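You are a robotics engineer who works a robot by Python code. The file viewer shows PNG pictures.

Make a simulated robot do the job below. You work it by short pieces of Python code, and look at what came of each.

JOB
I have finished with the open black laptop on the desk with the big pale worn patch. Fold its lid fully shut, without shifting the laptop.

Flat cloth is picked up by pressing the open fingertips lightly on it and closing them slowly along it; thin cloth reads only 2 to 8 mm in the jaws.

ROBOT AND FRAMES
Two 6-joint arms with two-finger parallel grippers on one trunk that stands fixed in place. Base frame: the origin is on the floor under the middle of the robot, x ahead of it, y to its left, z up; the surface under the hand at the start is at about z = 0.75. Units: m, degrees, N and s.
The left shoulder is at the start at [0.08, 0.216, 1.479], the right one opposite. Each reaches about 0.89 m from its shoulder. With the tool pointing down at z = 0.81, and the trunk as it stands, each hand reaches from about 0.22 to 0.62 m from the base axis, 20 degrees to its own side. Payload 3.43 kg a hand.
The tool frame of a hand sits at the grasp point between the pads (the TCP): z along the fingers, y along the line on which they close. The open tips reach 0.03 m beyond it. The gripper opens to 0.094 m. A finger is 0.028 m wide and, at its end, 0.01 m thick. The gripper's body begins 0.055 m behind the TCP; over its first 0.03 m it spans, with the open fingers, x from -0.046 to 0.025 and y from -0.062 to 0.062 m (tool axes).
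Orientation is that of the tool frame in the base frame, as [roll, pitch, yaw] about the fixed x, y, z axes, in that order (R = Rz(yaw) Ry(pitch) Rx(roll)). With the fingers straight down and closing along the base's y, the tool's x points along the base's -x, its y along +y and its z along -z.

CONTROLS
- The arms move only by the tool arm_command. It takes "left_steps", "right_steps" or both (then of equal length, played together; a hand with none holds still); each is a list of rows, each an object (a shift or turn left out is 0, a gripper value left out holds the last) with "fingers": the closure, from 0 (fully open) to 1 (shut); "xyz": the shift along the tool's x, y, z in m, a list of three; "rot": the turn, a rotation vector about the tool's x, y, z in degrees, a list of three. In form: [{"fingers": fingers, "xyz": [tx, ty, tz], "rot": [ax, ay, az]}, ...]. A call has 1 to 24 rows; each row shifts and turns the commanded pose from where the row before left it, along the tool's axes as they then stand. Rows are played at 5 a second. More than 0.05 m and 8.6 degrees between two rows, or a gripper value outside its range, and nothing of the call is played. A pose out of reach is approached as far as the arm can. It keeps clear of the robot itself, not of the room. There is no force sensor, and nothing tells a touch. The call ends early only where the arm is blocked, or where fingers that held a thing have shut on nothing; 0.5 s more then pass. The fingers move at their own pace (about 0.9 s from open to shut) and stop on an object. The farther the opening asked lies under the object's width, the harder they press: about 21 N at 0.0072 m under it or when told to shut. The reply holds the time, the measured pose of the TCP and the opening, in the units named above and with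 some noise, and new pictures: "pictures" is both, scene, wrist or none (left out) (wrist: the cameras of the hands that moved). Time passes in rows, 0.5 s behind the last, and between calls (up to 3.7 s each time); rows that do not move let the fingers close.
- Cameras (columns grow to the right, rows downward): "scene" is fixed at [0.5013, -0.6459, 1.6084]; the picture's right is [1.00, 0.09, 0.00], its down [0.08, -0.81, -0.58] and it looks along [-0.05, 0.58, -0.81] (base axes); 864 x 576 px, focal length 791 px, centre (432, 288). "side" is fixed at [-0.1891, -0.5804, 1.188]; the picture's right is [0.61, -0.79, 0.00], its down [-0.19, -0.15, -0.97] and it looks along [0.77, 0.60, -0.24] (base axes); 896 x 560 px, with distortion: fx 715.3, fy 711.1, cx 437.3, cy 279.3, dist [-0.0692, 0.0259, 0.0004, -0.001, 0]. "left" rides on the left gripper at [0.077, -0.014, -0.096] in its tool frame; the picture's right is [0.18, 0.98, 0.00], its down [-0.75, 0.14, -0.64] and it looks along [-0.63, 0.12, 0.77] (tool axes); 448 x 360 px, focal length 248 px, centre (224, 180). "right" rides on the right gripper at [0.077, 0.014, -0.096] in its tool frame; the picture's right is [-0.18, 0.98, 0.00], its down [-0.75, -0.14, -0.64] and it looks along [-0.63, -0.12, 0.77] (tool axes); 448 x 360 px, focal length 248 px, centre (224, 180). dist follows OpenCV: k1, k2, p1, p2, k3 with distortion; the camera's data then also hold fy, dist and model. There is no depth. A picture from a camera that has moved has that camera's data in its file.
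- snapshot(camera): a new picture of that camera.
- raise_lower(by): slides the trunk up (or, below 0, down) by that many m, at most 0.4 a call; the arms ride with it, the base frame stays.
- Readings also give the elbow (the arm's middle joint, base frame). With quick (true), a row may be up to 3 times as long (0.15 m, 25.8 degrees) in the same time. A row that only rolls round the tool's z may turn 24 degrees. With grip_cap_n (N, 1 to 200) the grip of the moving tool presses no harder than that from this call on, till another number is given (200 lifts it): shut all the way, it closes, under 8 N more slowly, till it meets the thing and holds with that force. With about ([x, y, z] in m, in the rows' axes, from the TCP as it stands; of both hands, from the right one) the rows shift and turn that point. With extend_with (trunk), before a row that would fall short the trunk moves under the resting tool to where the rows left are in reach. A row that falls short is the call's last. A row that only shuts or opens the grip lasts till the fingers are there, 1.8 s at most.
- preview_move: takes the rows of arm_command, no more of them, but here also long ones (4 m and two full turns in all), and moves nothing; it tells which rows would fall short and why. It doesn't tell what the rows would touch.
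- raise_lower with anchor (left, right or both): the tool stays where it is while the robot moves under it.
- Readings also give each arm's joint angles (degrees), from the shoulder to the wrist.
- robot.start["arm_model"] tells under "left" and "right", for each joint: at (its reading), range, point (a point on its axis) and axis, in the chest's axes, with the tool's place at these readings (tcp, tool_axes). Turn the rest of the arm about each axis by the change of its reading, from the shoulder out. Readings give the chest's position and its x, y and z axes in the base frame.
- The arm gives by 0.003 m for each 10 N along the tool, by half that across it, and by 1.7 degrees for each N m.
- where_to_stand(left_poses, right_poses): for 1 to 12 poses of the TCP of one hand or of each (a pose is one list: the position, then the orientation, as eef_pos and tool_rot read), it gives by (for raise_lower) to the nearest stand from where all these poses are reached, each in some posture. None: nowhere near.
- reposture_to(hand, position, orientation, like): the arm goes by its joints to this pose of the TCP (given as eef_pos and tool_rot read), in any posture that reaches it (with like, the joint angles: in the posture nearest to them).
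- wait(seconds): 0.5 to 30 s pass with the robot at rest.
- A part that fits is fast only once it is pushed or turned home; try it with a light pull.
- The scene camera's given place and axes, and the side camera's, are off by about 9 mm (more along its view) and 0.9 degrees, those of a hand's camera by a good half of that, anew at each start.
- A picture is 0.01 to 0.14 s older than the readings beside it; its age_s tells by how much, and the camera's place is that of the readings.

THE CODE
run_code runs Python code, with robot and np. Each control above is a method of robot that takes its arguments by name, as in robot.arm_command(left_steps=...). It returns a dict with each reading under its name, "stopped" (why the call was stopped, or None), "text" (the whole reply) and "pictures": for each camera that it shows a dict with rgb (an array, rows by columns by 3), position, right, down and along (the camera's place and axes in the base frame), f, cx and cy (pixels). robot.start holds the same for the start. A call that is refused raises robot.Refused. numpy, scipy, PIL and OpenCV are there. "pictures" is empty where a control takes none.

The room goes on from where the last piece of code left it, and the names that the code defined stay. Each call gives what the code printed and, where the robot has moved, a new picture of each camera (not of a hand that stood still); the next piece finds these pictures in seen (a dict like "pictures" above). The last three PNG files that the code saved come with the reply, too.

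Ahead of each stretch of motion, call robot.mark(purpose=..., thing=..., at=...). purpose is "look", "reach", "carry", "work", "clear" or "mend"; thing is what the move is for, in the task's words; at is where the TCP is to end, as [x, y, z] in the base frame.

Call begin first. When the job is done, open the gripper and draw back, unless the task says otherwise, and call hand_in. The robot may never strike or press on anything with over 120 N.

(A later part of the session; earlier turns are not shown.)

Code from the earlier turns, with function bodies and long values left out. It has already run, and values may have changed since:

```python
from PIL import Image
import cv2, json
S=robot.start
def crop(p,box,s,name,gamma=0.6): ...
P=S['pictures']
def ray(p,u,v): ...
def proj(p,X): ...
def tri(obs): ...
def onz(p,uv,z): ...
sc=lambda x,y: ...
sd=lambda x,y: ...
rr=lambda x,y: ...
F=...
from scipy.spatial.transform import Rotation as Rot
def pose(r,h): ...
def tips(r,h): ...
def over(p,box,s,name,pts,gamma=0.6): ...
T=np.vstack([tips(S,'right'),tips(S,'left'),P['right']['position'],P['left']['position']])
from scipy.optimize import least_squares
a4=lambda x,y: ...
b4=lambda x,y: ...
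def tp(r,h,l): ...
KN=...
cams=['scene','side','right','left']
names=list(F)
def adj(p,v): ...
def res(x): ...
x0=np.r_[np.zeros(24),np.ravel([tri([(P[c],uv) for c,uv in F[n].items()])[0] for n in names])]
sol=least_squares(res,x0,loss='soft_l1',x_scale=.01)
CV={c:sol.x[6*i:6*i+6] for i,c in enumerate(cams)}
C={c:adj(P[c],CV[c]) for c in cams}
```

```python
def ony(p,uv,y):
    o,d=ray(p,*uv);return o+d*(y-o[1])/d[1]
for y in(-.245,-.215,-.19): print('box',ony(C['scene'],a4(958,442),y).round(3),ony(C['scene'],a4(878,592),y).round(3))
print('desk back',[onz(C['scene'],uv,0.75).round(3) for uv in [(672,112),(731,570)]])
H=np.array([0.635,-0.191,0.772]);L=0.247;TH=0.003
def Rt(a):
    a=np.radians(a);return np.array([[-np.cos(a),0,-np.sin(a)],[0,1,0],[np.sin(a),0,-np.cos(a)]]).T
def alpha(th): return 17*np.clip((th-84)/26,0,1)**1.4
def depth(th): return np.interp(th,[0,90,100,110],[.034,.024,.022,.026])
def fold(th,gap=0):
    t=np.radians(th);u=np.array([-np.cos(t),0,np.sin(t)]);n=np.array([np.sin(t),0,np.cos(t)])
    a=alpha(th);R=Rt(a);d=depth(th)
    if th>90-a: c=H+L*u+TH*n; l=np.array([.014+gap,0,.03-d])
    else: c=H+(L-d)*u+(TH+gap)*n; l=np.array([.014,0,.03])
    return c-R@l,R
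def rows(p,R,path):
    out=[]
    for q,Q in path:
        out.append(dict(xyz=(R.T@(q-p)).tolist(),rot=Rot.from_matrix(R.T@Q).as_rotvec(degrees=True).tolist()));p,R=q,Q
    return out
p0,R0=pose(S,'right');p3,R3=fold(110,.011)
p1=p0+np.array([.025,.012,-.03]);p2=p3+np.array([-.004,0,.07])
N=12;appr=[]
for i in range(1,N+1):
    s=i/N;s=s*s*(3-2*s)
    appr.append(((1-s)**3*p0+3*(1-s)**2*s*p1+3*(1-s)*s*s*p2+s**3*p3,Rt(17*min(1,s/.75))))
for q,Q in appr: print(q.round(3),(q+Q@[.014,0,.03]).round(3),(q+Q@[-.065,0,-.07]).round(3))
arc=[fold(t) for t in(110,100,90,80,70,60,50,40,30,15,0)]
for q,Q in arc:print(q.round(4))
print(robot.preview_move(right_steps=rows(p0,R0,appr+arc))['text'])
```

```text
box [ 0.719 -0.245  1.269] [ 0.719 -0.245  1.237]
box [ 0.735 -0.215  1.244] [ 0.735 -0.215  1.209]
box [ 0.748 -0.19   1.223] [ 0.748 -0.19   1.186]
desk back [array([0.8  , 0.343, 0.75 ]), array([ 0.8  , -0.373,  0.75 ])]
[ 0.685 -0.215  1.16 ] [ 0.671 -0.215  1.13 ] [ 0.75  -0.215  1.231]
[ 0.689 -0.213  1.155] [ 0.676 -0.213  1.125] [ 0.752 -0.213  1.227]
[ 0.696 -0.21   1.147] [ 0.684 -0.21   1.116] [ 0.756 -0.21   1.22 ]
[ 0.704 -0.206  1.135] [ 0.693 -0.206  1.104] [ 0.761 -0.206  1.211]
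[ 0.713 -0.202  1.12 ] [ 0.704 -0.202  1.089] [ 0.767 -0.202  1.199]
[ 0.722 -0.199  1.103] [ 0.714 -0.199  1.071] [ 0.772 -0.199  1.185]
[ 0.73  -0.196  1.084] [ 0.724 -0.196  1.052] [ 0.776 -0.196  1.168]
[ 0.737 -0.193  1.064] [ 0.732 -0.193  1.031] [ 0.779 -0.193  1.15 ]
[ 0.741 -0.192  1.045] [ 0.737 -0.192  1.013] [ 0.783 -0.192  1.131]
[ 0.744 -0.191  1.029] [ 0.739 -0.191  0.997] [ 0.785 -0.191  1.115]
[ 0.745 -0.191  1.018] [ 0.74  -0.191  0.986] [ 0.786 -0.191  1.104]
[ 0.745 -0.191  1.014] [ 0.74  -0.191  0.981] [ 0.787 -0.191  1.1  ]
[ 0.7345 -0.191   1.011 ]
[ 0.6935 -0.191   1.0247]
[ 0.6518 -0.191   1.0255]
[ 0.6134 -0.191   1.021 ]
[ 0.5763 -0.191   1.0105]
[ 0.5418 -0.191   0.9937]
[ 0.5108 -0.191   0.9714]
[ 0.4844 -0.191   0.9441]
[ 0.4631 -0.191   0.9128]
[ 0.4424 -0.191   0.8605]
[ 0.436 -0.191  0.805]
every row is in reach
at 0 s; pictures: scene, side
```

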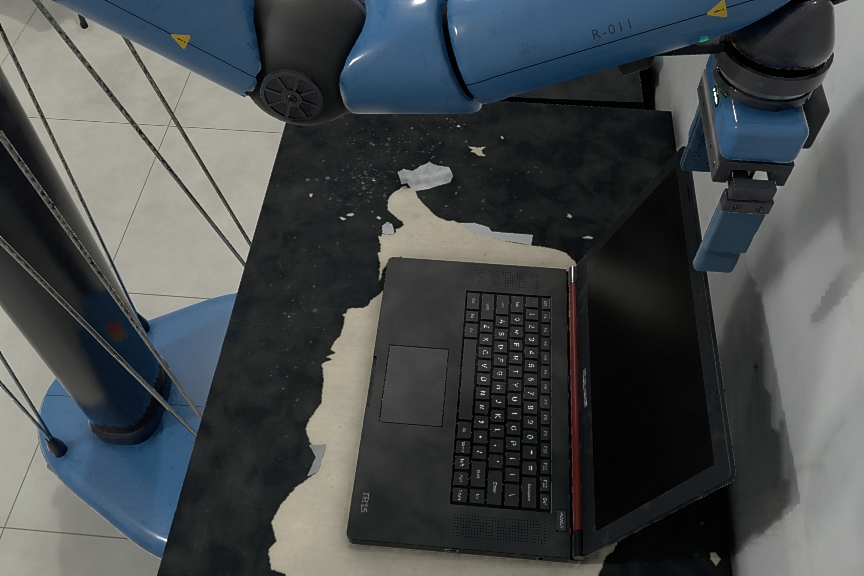

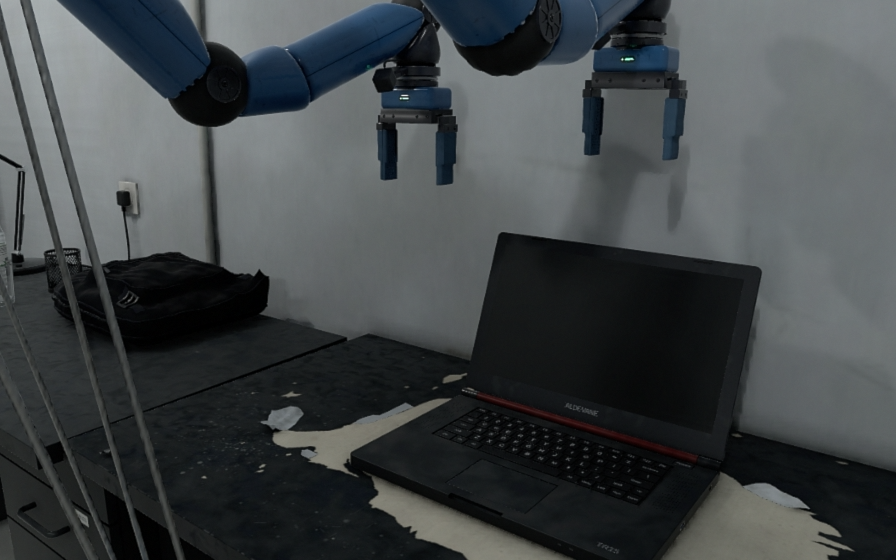

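```python
robot.mark(purpose='reach',thing='lid of the open black laptop',at=p3.tolist())
r=robot.arm_command(right_steps=rows(p0,R0,appr),pictures='both')
print(r['text']);cur=appr[-1]
def lidpts(th):
    t=np.radians(th);u=np.array([-np.cos(t),0,np.sin(t)]);n=np.array([np.sin(t),0,np.cos(t)])
    return np.array([H+L*u+TH*n+[0,y,0] for y in np.linspace(-.18,.18,7)])
def show(r,th):
    pts=np.vstack([lidpts(th),tips(r,'right')])
    over(adj(r['pictures']['scene'],CV['scene']),(320,100,864,576),2.2,'a.png',pts)
    over(adj(r['pictures']['side'],CV['side']),(330,130,800,560),2.5,'b.png',pts)
show(r,110)
```

```text
clock: 2.8
left_eef_pos: [0.6204, 0.083, 1.1133]
left_tool_rot: [179.9, 0.0, 180.0]
left_gripper_width: 0.094
left_joint angles: [-13.8, 38.1, 0.0, 77.2, 0.0, -115.2, 13.8]
left_elbow: [0.3256, 0.1539, 1.2174]
right_eef_pos: [0.7443, -0.1911, 1.0149]
right_tool_rot: [-180.0, 16.8, 179.9]
right_gripper_width: 0.0942
right_joint angles: [-2.2, 46.5, 0.0, 41.9, -0.7, -71.6, 2.5]
right_elbow: [0.3669, -0.2016, 1.2588]
right joints allow a turn about the tool's z of: [170.0, -170.0]
trunk travel left (down, up): [-0.811, 0.029]
chest position: [-0.0004, 0.0009, 1.48]
chest axes: [[1.0, 0.0, -0.0004], [0.0, 1.0, 0.0], [0.0004, 0.0, 1.0]]
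Traceback (most recent call last):
  File "code6", line 11, in <module>
    show(r,110)
    ~~~~^^^^^^^
  File "code6", line 10, in show
    over(adj(r['pictures']['side'],CV['side']),(330,130,800,560),2.5,'b.png',pts)
             ~~~~~~~~~~~~~^^^^^^^^
KeyError: 'side'
at 3 s; pictures: scene, right, side, a.png
```

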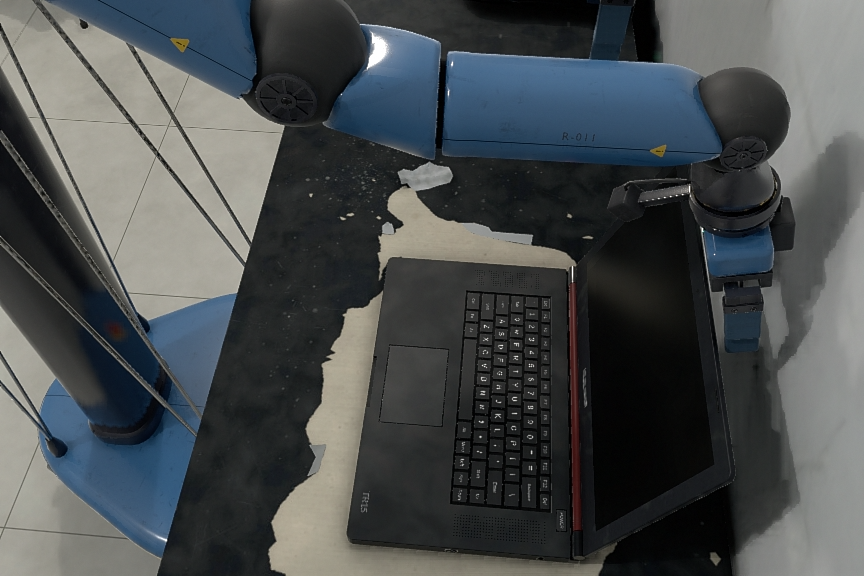

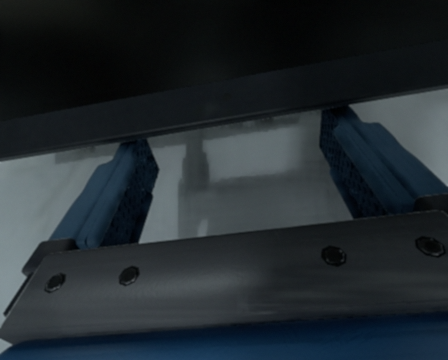

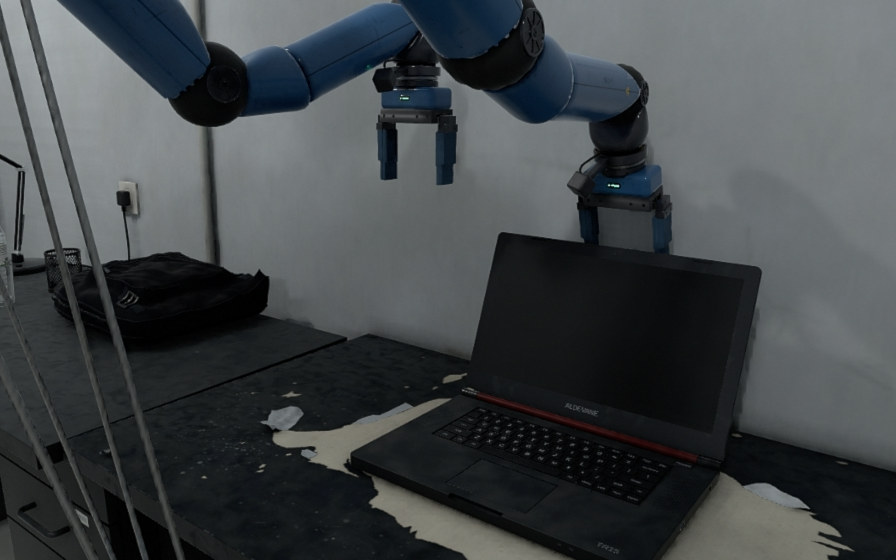

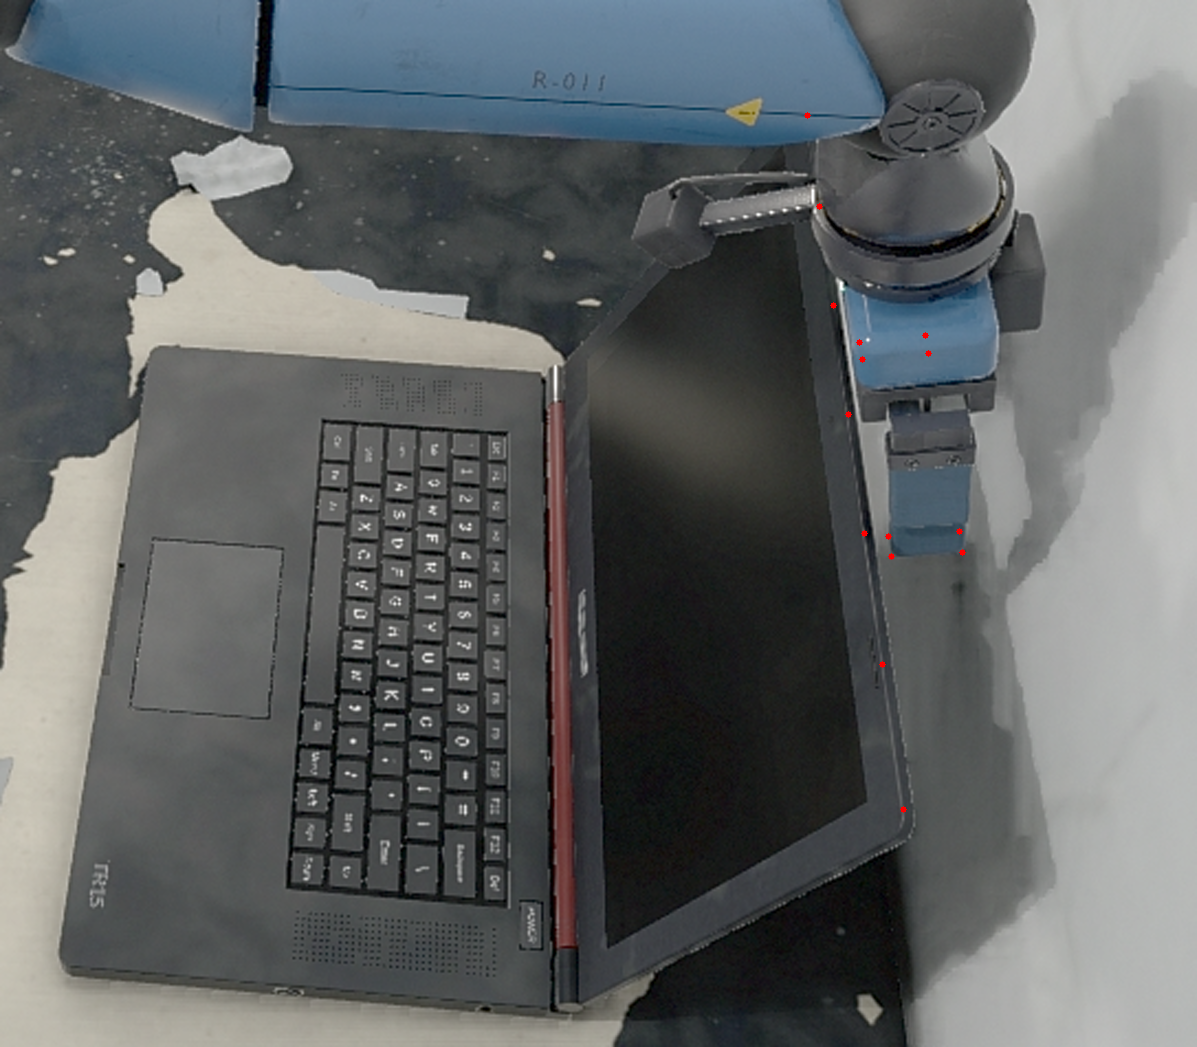

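```python
TH=0.0055
def show(pics,r,th):
    pts=np.vstack([lidpts(th),tips(r,'right')])
    over(adj(pics['scene'],CV['scene']),(320,100,864,576),2.2,'a.png',pts)
    over(adj(pics['side'],CV['side']),(330,130,800,560),2.5,'b.png',pts)
    over(adj(pics['right'],CV['right']),(0,0,448,360),2.2,'c.png',pts)
show(seen,r,110)
```

```text
at 3 s; pictures: a.png, b.png, c.png
```

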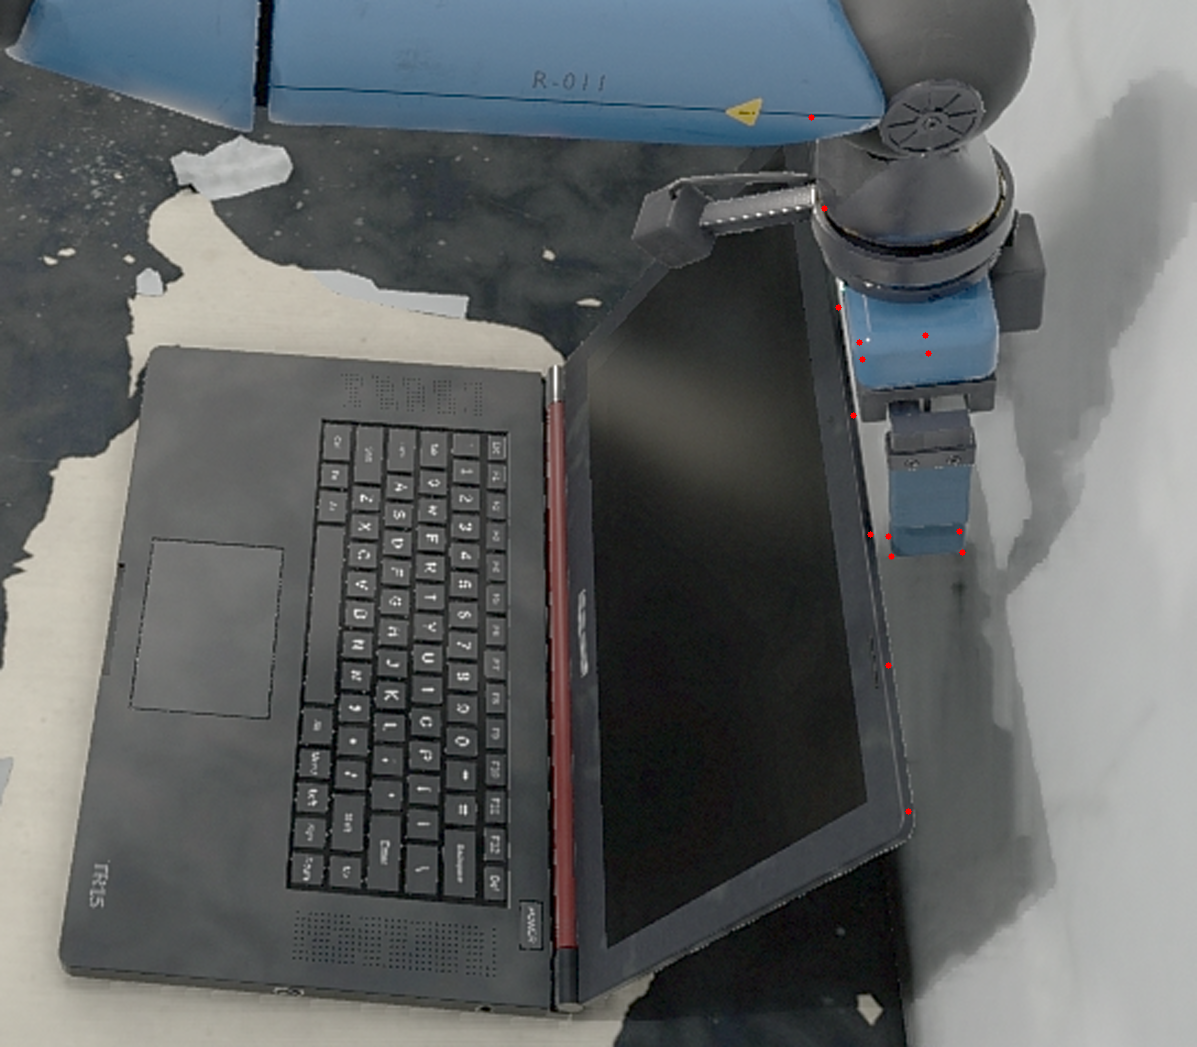

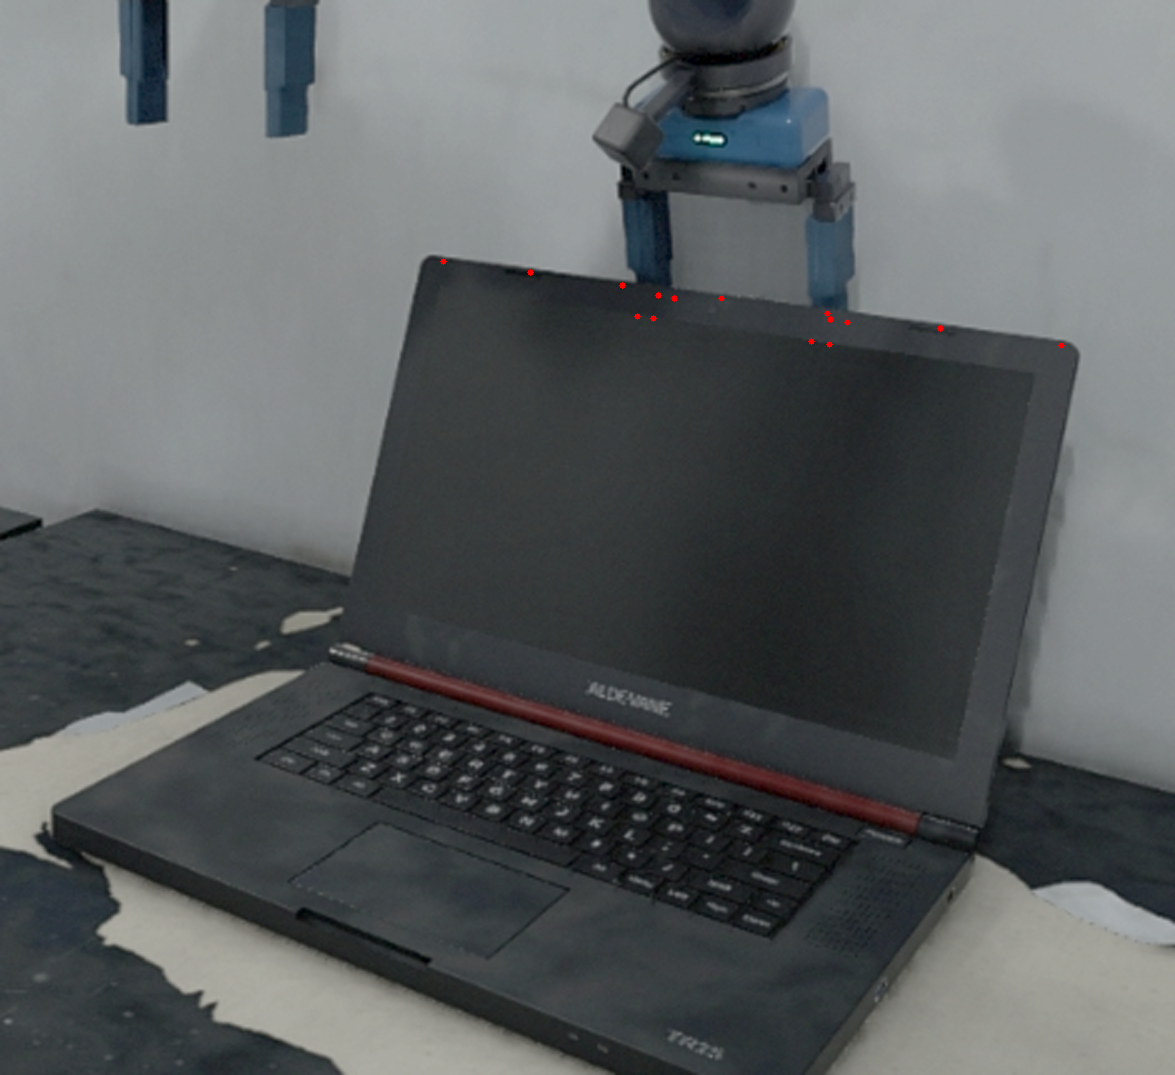

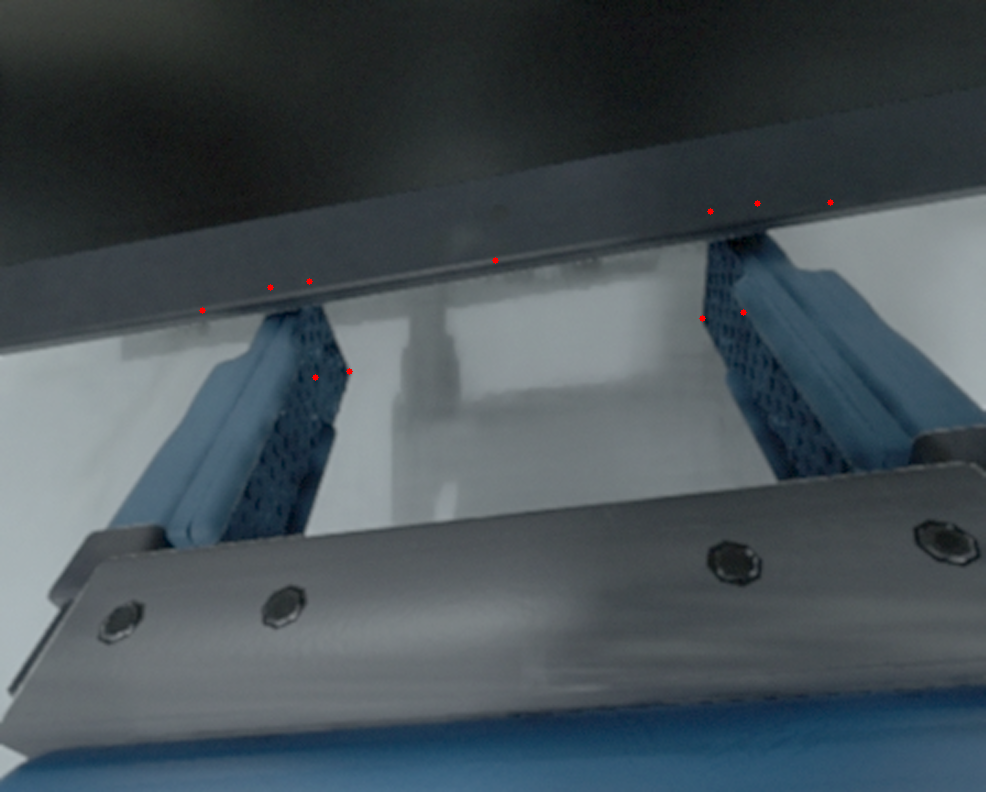

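```python
L=0.249
def depth(th): return np.interp(th,[0,90,100,110],[.034,.020,.018,.021])
robot.mark(purpose='work',thing='lid of the open black laptop',at=fold(0)[0].tolist())
path=[fold(110,.003),fold(109.7),fold(108.6),fold(107.5)]
r=robot.arm_command(right_steps=rows(*cur,path),pictures='both');cur=path[-1]
print(r['stopped'],r['right_eef_pos'],r['right_tool_rot'],cur[0].round(4),alpha(107.5))
def allpics(r):
    d=dict(r['pictures']);d.update(robot.snapshot(camera='side')['pictures']);return d
def shift(pics,cam,box):
    x0,y0,x1,y1=box
    g=lambda p:cv2.cvtColor(p['rgb'],cv2.COLOR_RGB2GRAY).astype(np.float32)
    a=g(P[cam])[y0:y1,x0:x1];m=12
    b=cv2.copyMakeBorder(g(pics[cam]),m,m,m,m,cv2.BORDER_REPLICATE)[y0:y1+2*m,x0:x1+2*m]
    M=cv2.matchTemplate(b,a,cv2.TM_CCOEFF_NORMED);_,v,_,l=cv2.minMaxLoc(M)
    return l[0]-m,l[1]-m,round(v,2)
pics=allpics(r)
print(shift(pics,'scene',(450,290,555,510)),shift(pics,'side',(440,410,670,500)))
show(pics,r,107.5)
```

```text
None [0.726, -0.1914, 1.0213] [-179.9, 15.0, 180.0] [ 0.7262 -0.191   1.0208] 14.75642794056206
(0, 0, 1.0) (0, 0, 0.99)
at 4 s; pictures: scene, right, side, a.png, b.png, c.png
```

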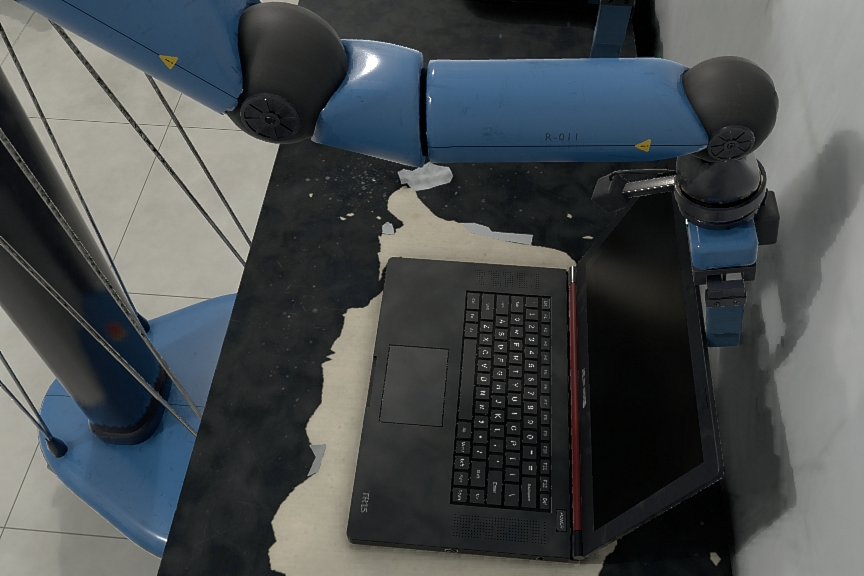

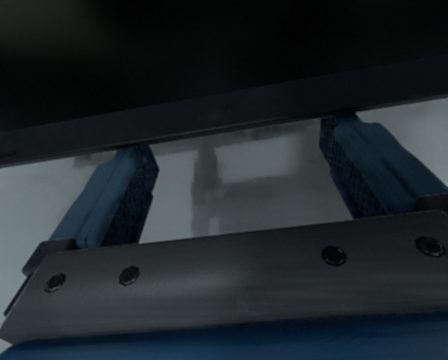

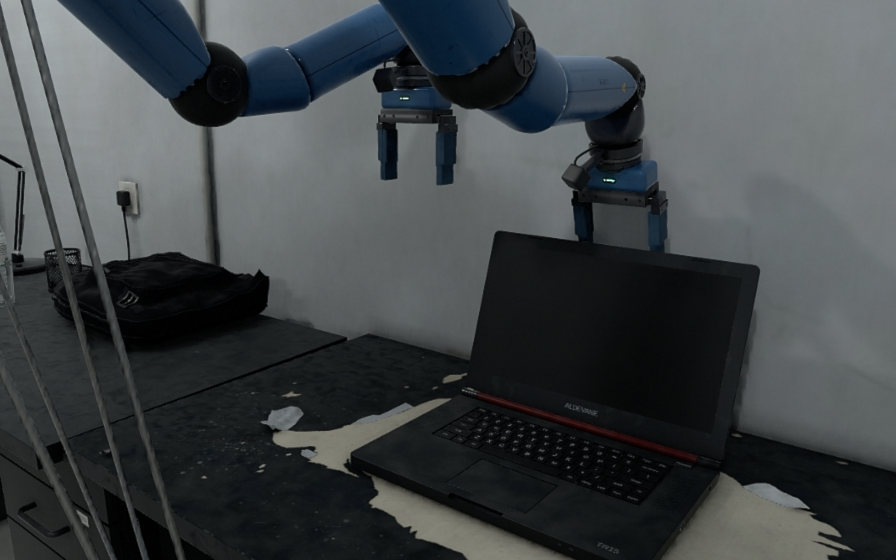

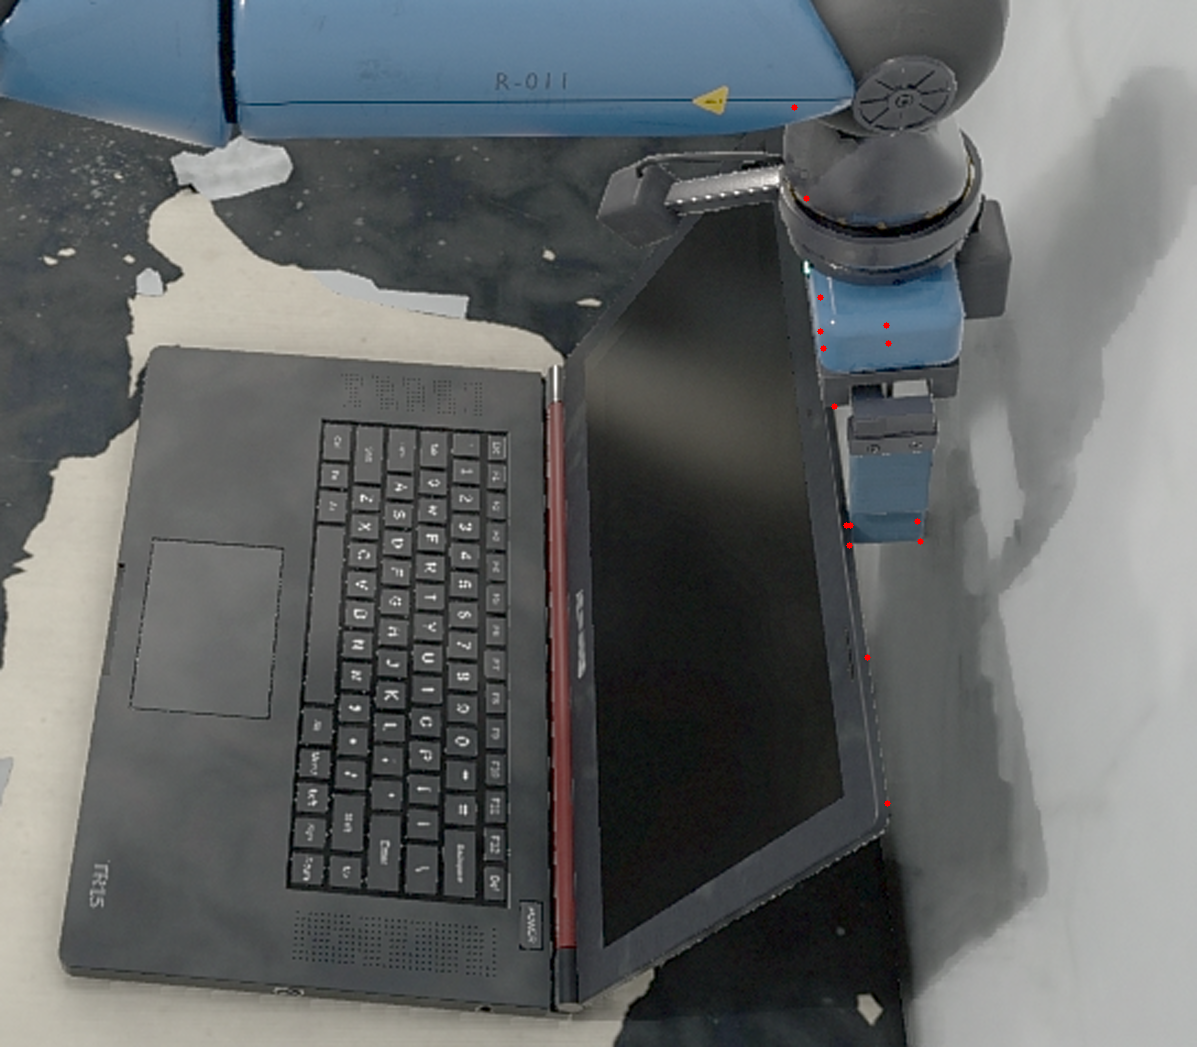

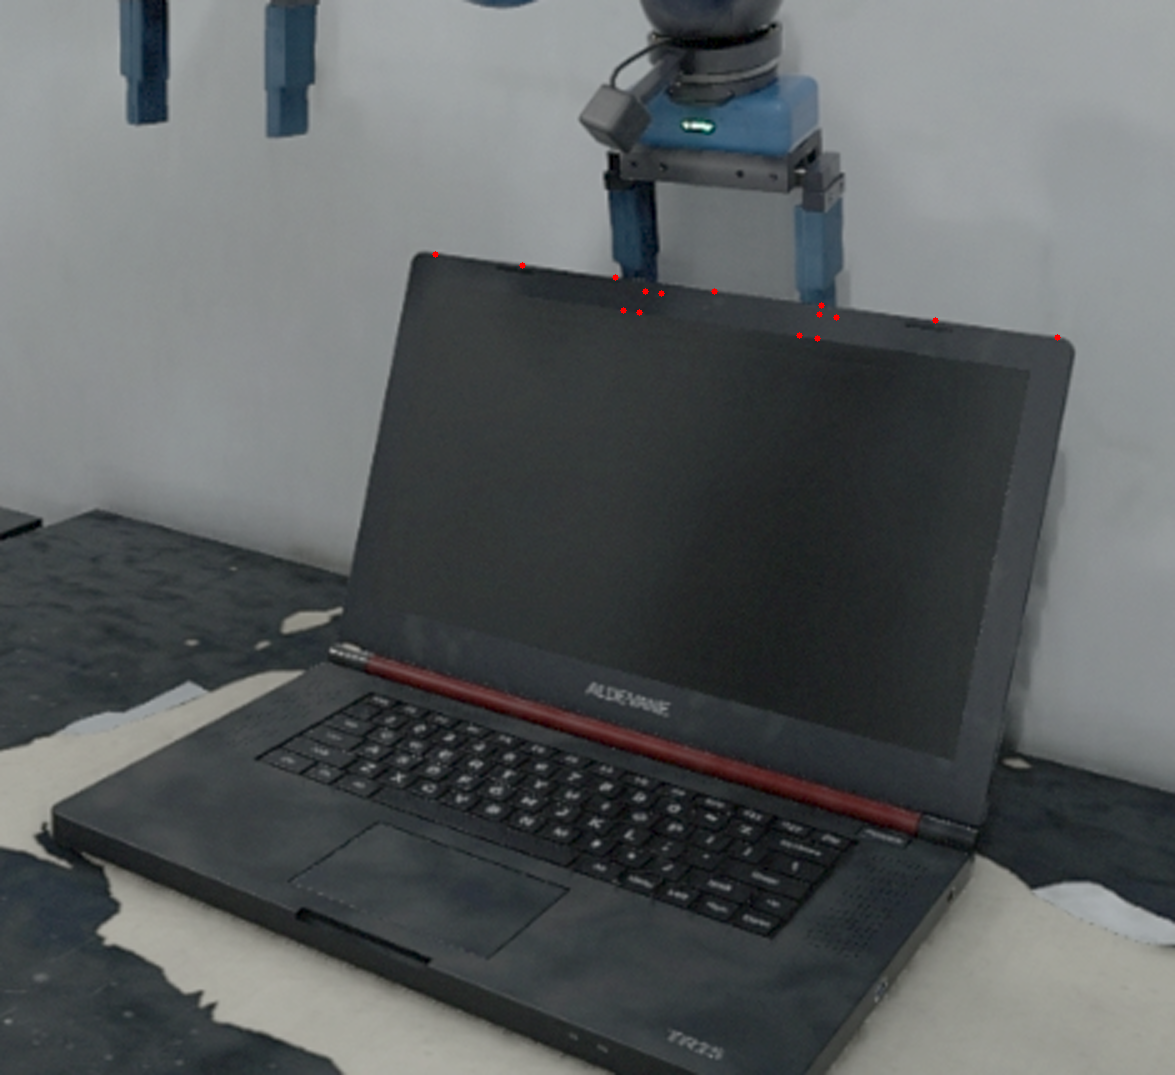

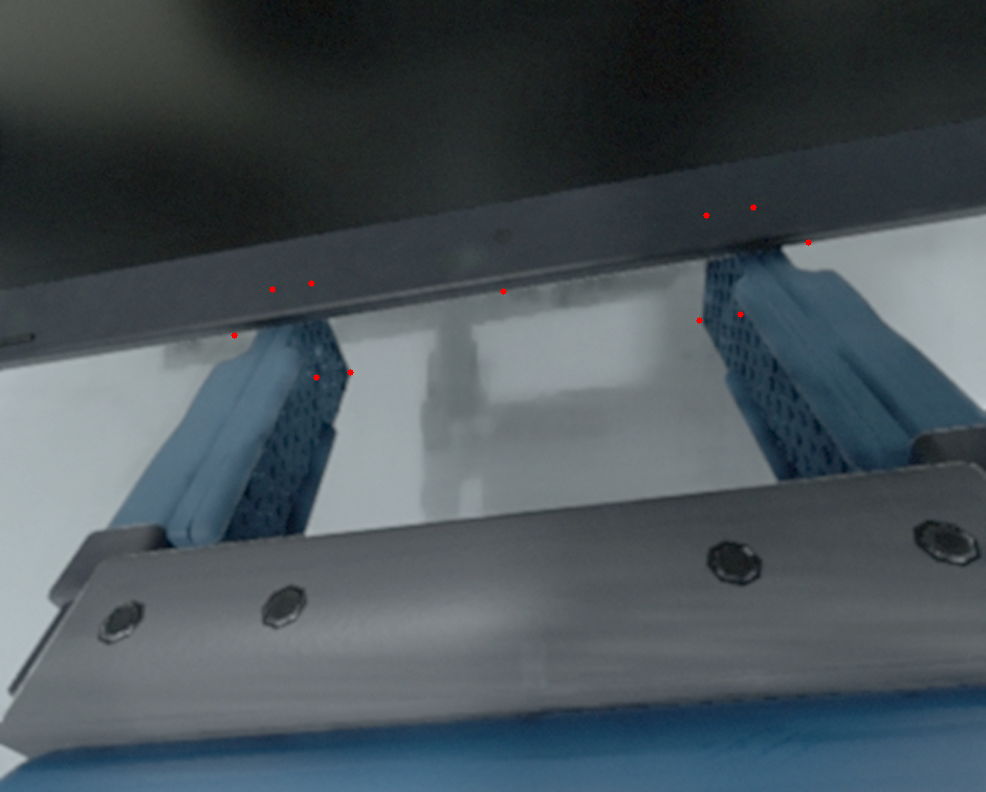

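```python
st=np.array([1.5,2.5,3,3.5]+[4]*17+[3.7,3,2]);ths=107.5-np.cumsum(st);print(ths)
path=[fold(t) for t in ths]
rw=rows(*cur,path)
pv=robot.preview_move(right_steps=rw)['text'];print(pv)
if 'every row is in reach' in pv:
    r=robot.arm_command(right_steps=rw,pictures='both');cur=path[-1]
    print(r['stopped'],r['right_eef_pos'],r['right_tool_rot'],cur[0].round(4))
    pics=allpics(r)
    print(shift(pics,'scene',(345,535,560,565)),shift(pics,'side',(345,445,480,520)))
    show(pics,r,ths[-1])
```

```text
[106.  103.5 100.5  97.   93.   89.   85.   81.   77.   73.   69.   65.
  61.   57.   53.   49.   45.   41.   37.   33.   29.   25.3  22.3  20.3]
every row is in reach
None [0.4446, -0.1905, 0.8836] [-179.8, 0.2, -179.9] [ 0.4463 -0.191   0.8828]
(0, 0, 0.98) (0, 0, 0.98)
at 9 s; pictures: scene, right, side, a.png, b.png, c.png
```

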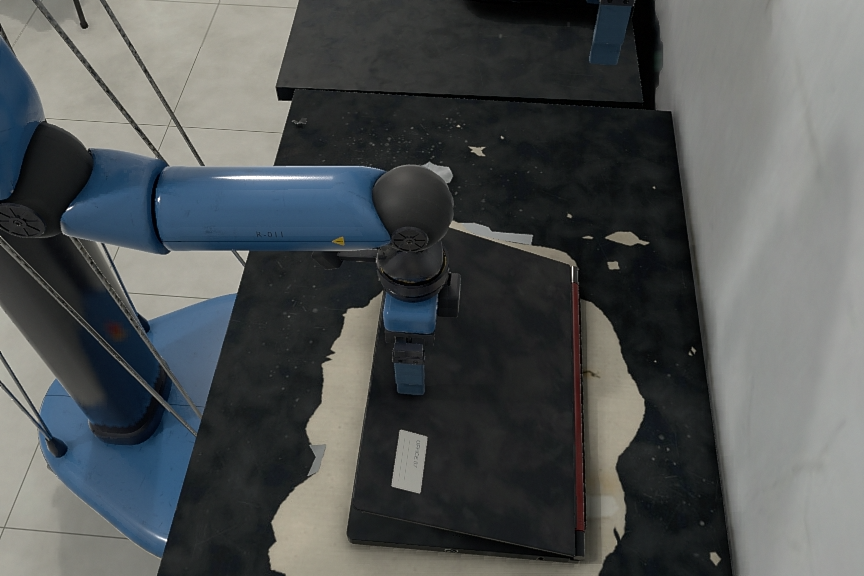

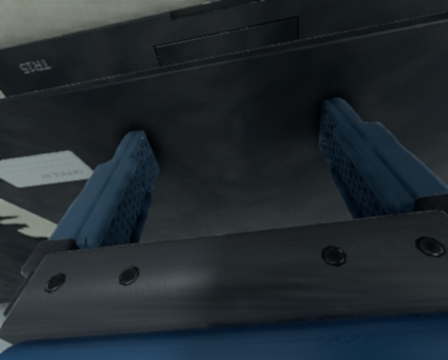

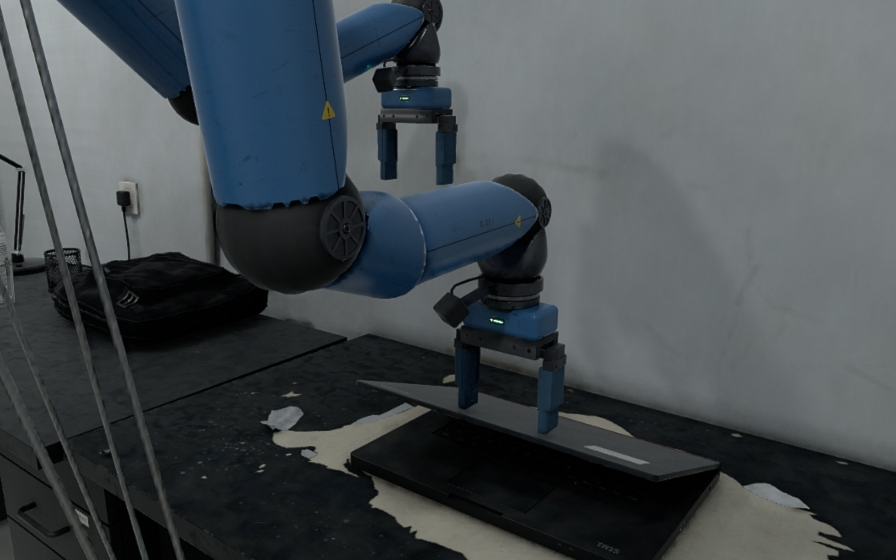

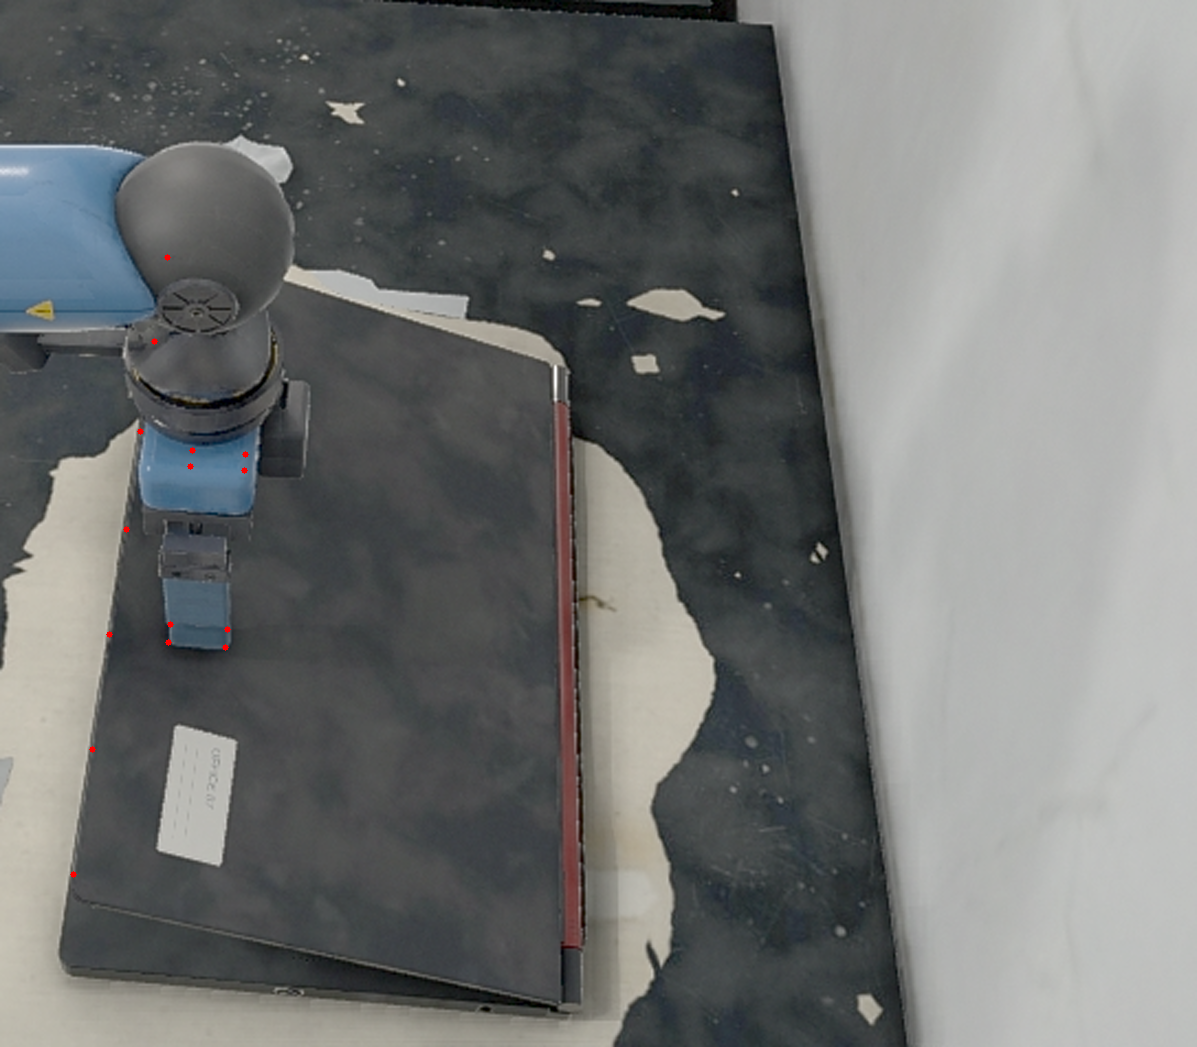

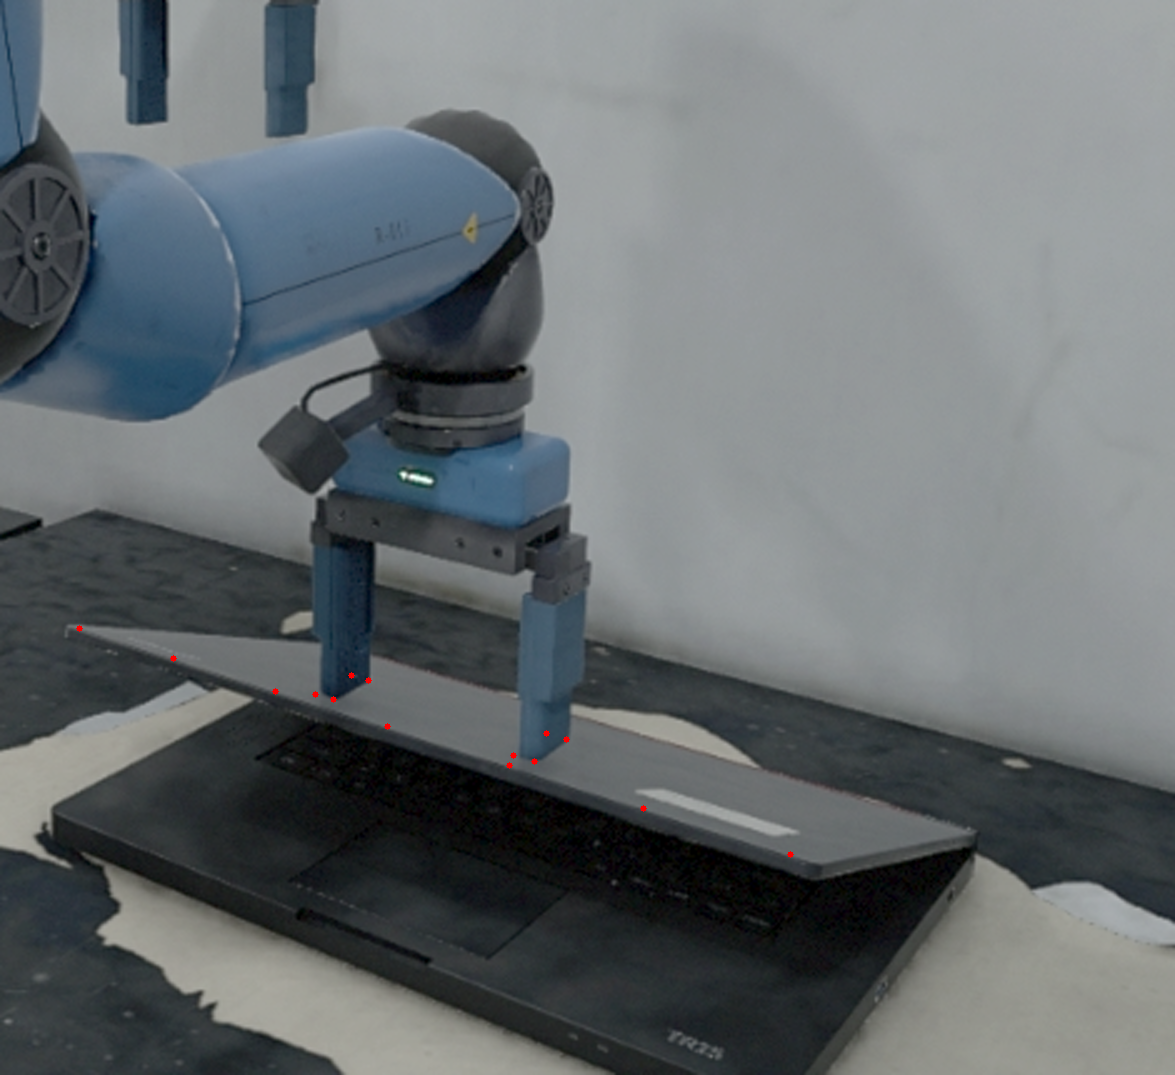

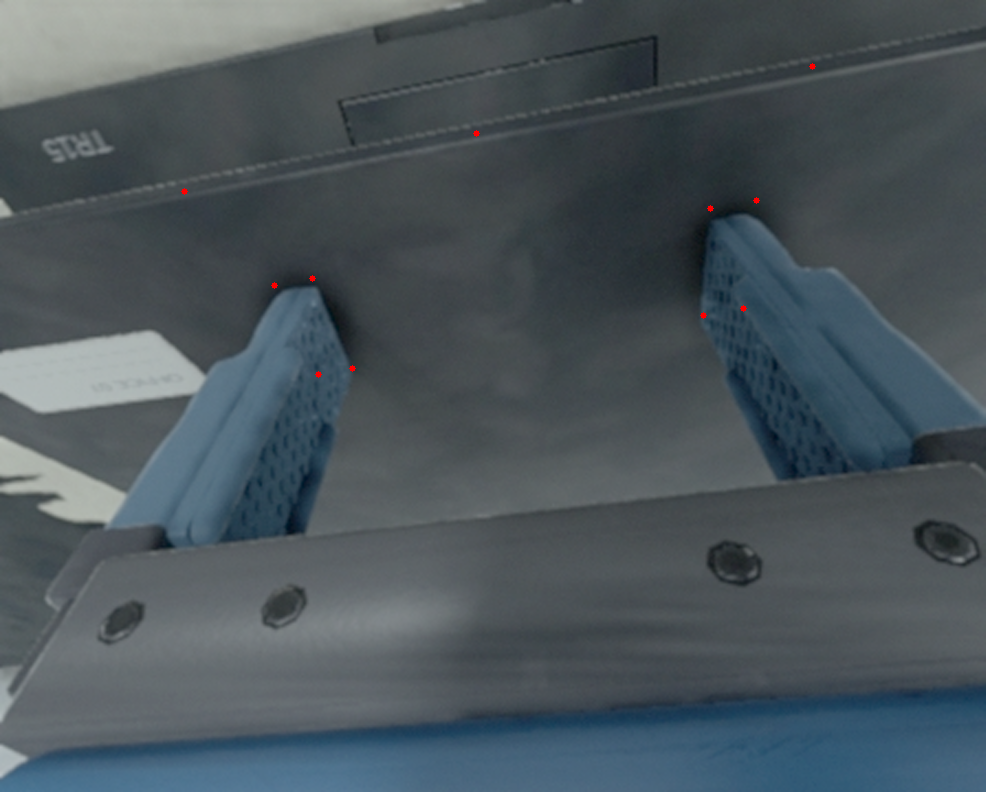

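```python
path=[fold(t) for t in(18.5,15.5,12,8.5,5.5,3.2,1.5,.4)]+[fold(0,-.002),fold(0,-.004),fold(0,-.004)]
robot.mark(purpose='work',thing='lid of the open black laptop',at=path[-1][0].tolist())
r=robot.arm_command(right_steps=rows(*cur,path),pictures='both');cur=path[-1]
print(r['stopped'],r['right_eef_pos'],r['right_tool_rot'],cur[0].round(4))
pics=allpics(r);pressed=pics
crop(pics['side'],(330,370,740,560),3.3,'a.png',.5)
crop(pics['scene'],(330,480,610,576),5,'b.png',.5)
```

```text
None [0.4342, -0.1922, 0.8075] [180.0, 0.3, -179.9] [ 0.434  -0.191   0.8035]
at 12 s; pictures: scene, right, side, a.png, b.png
```

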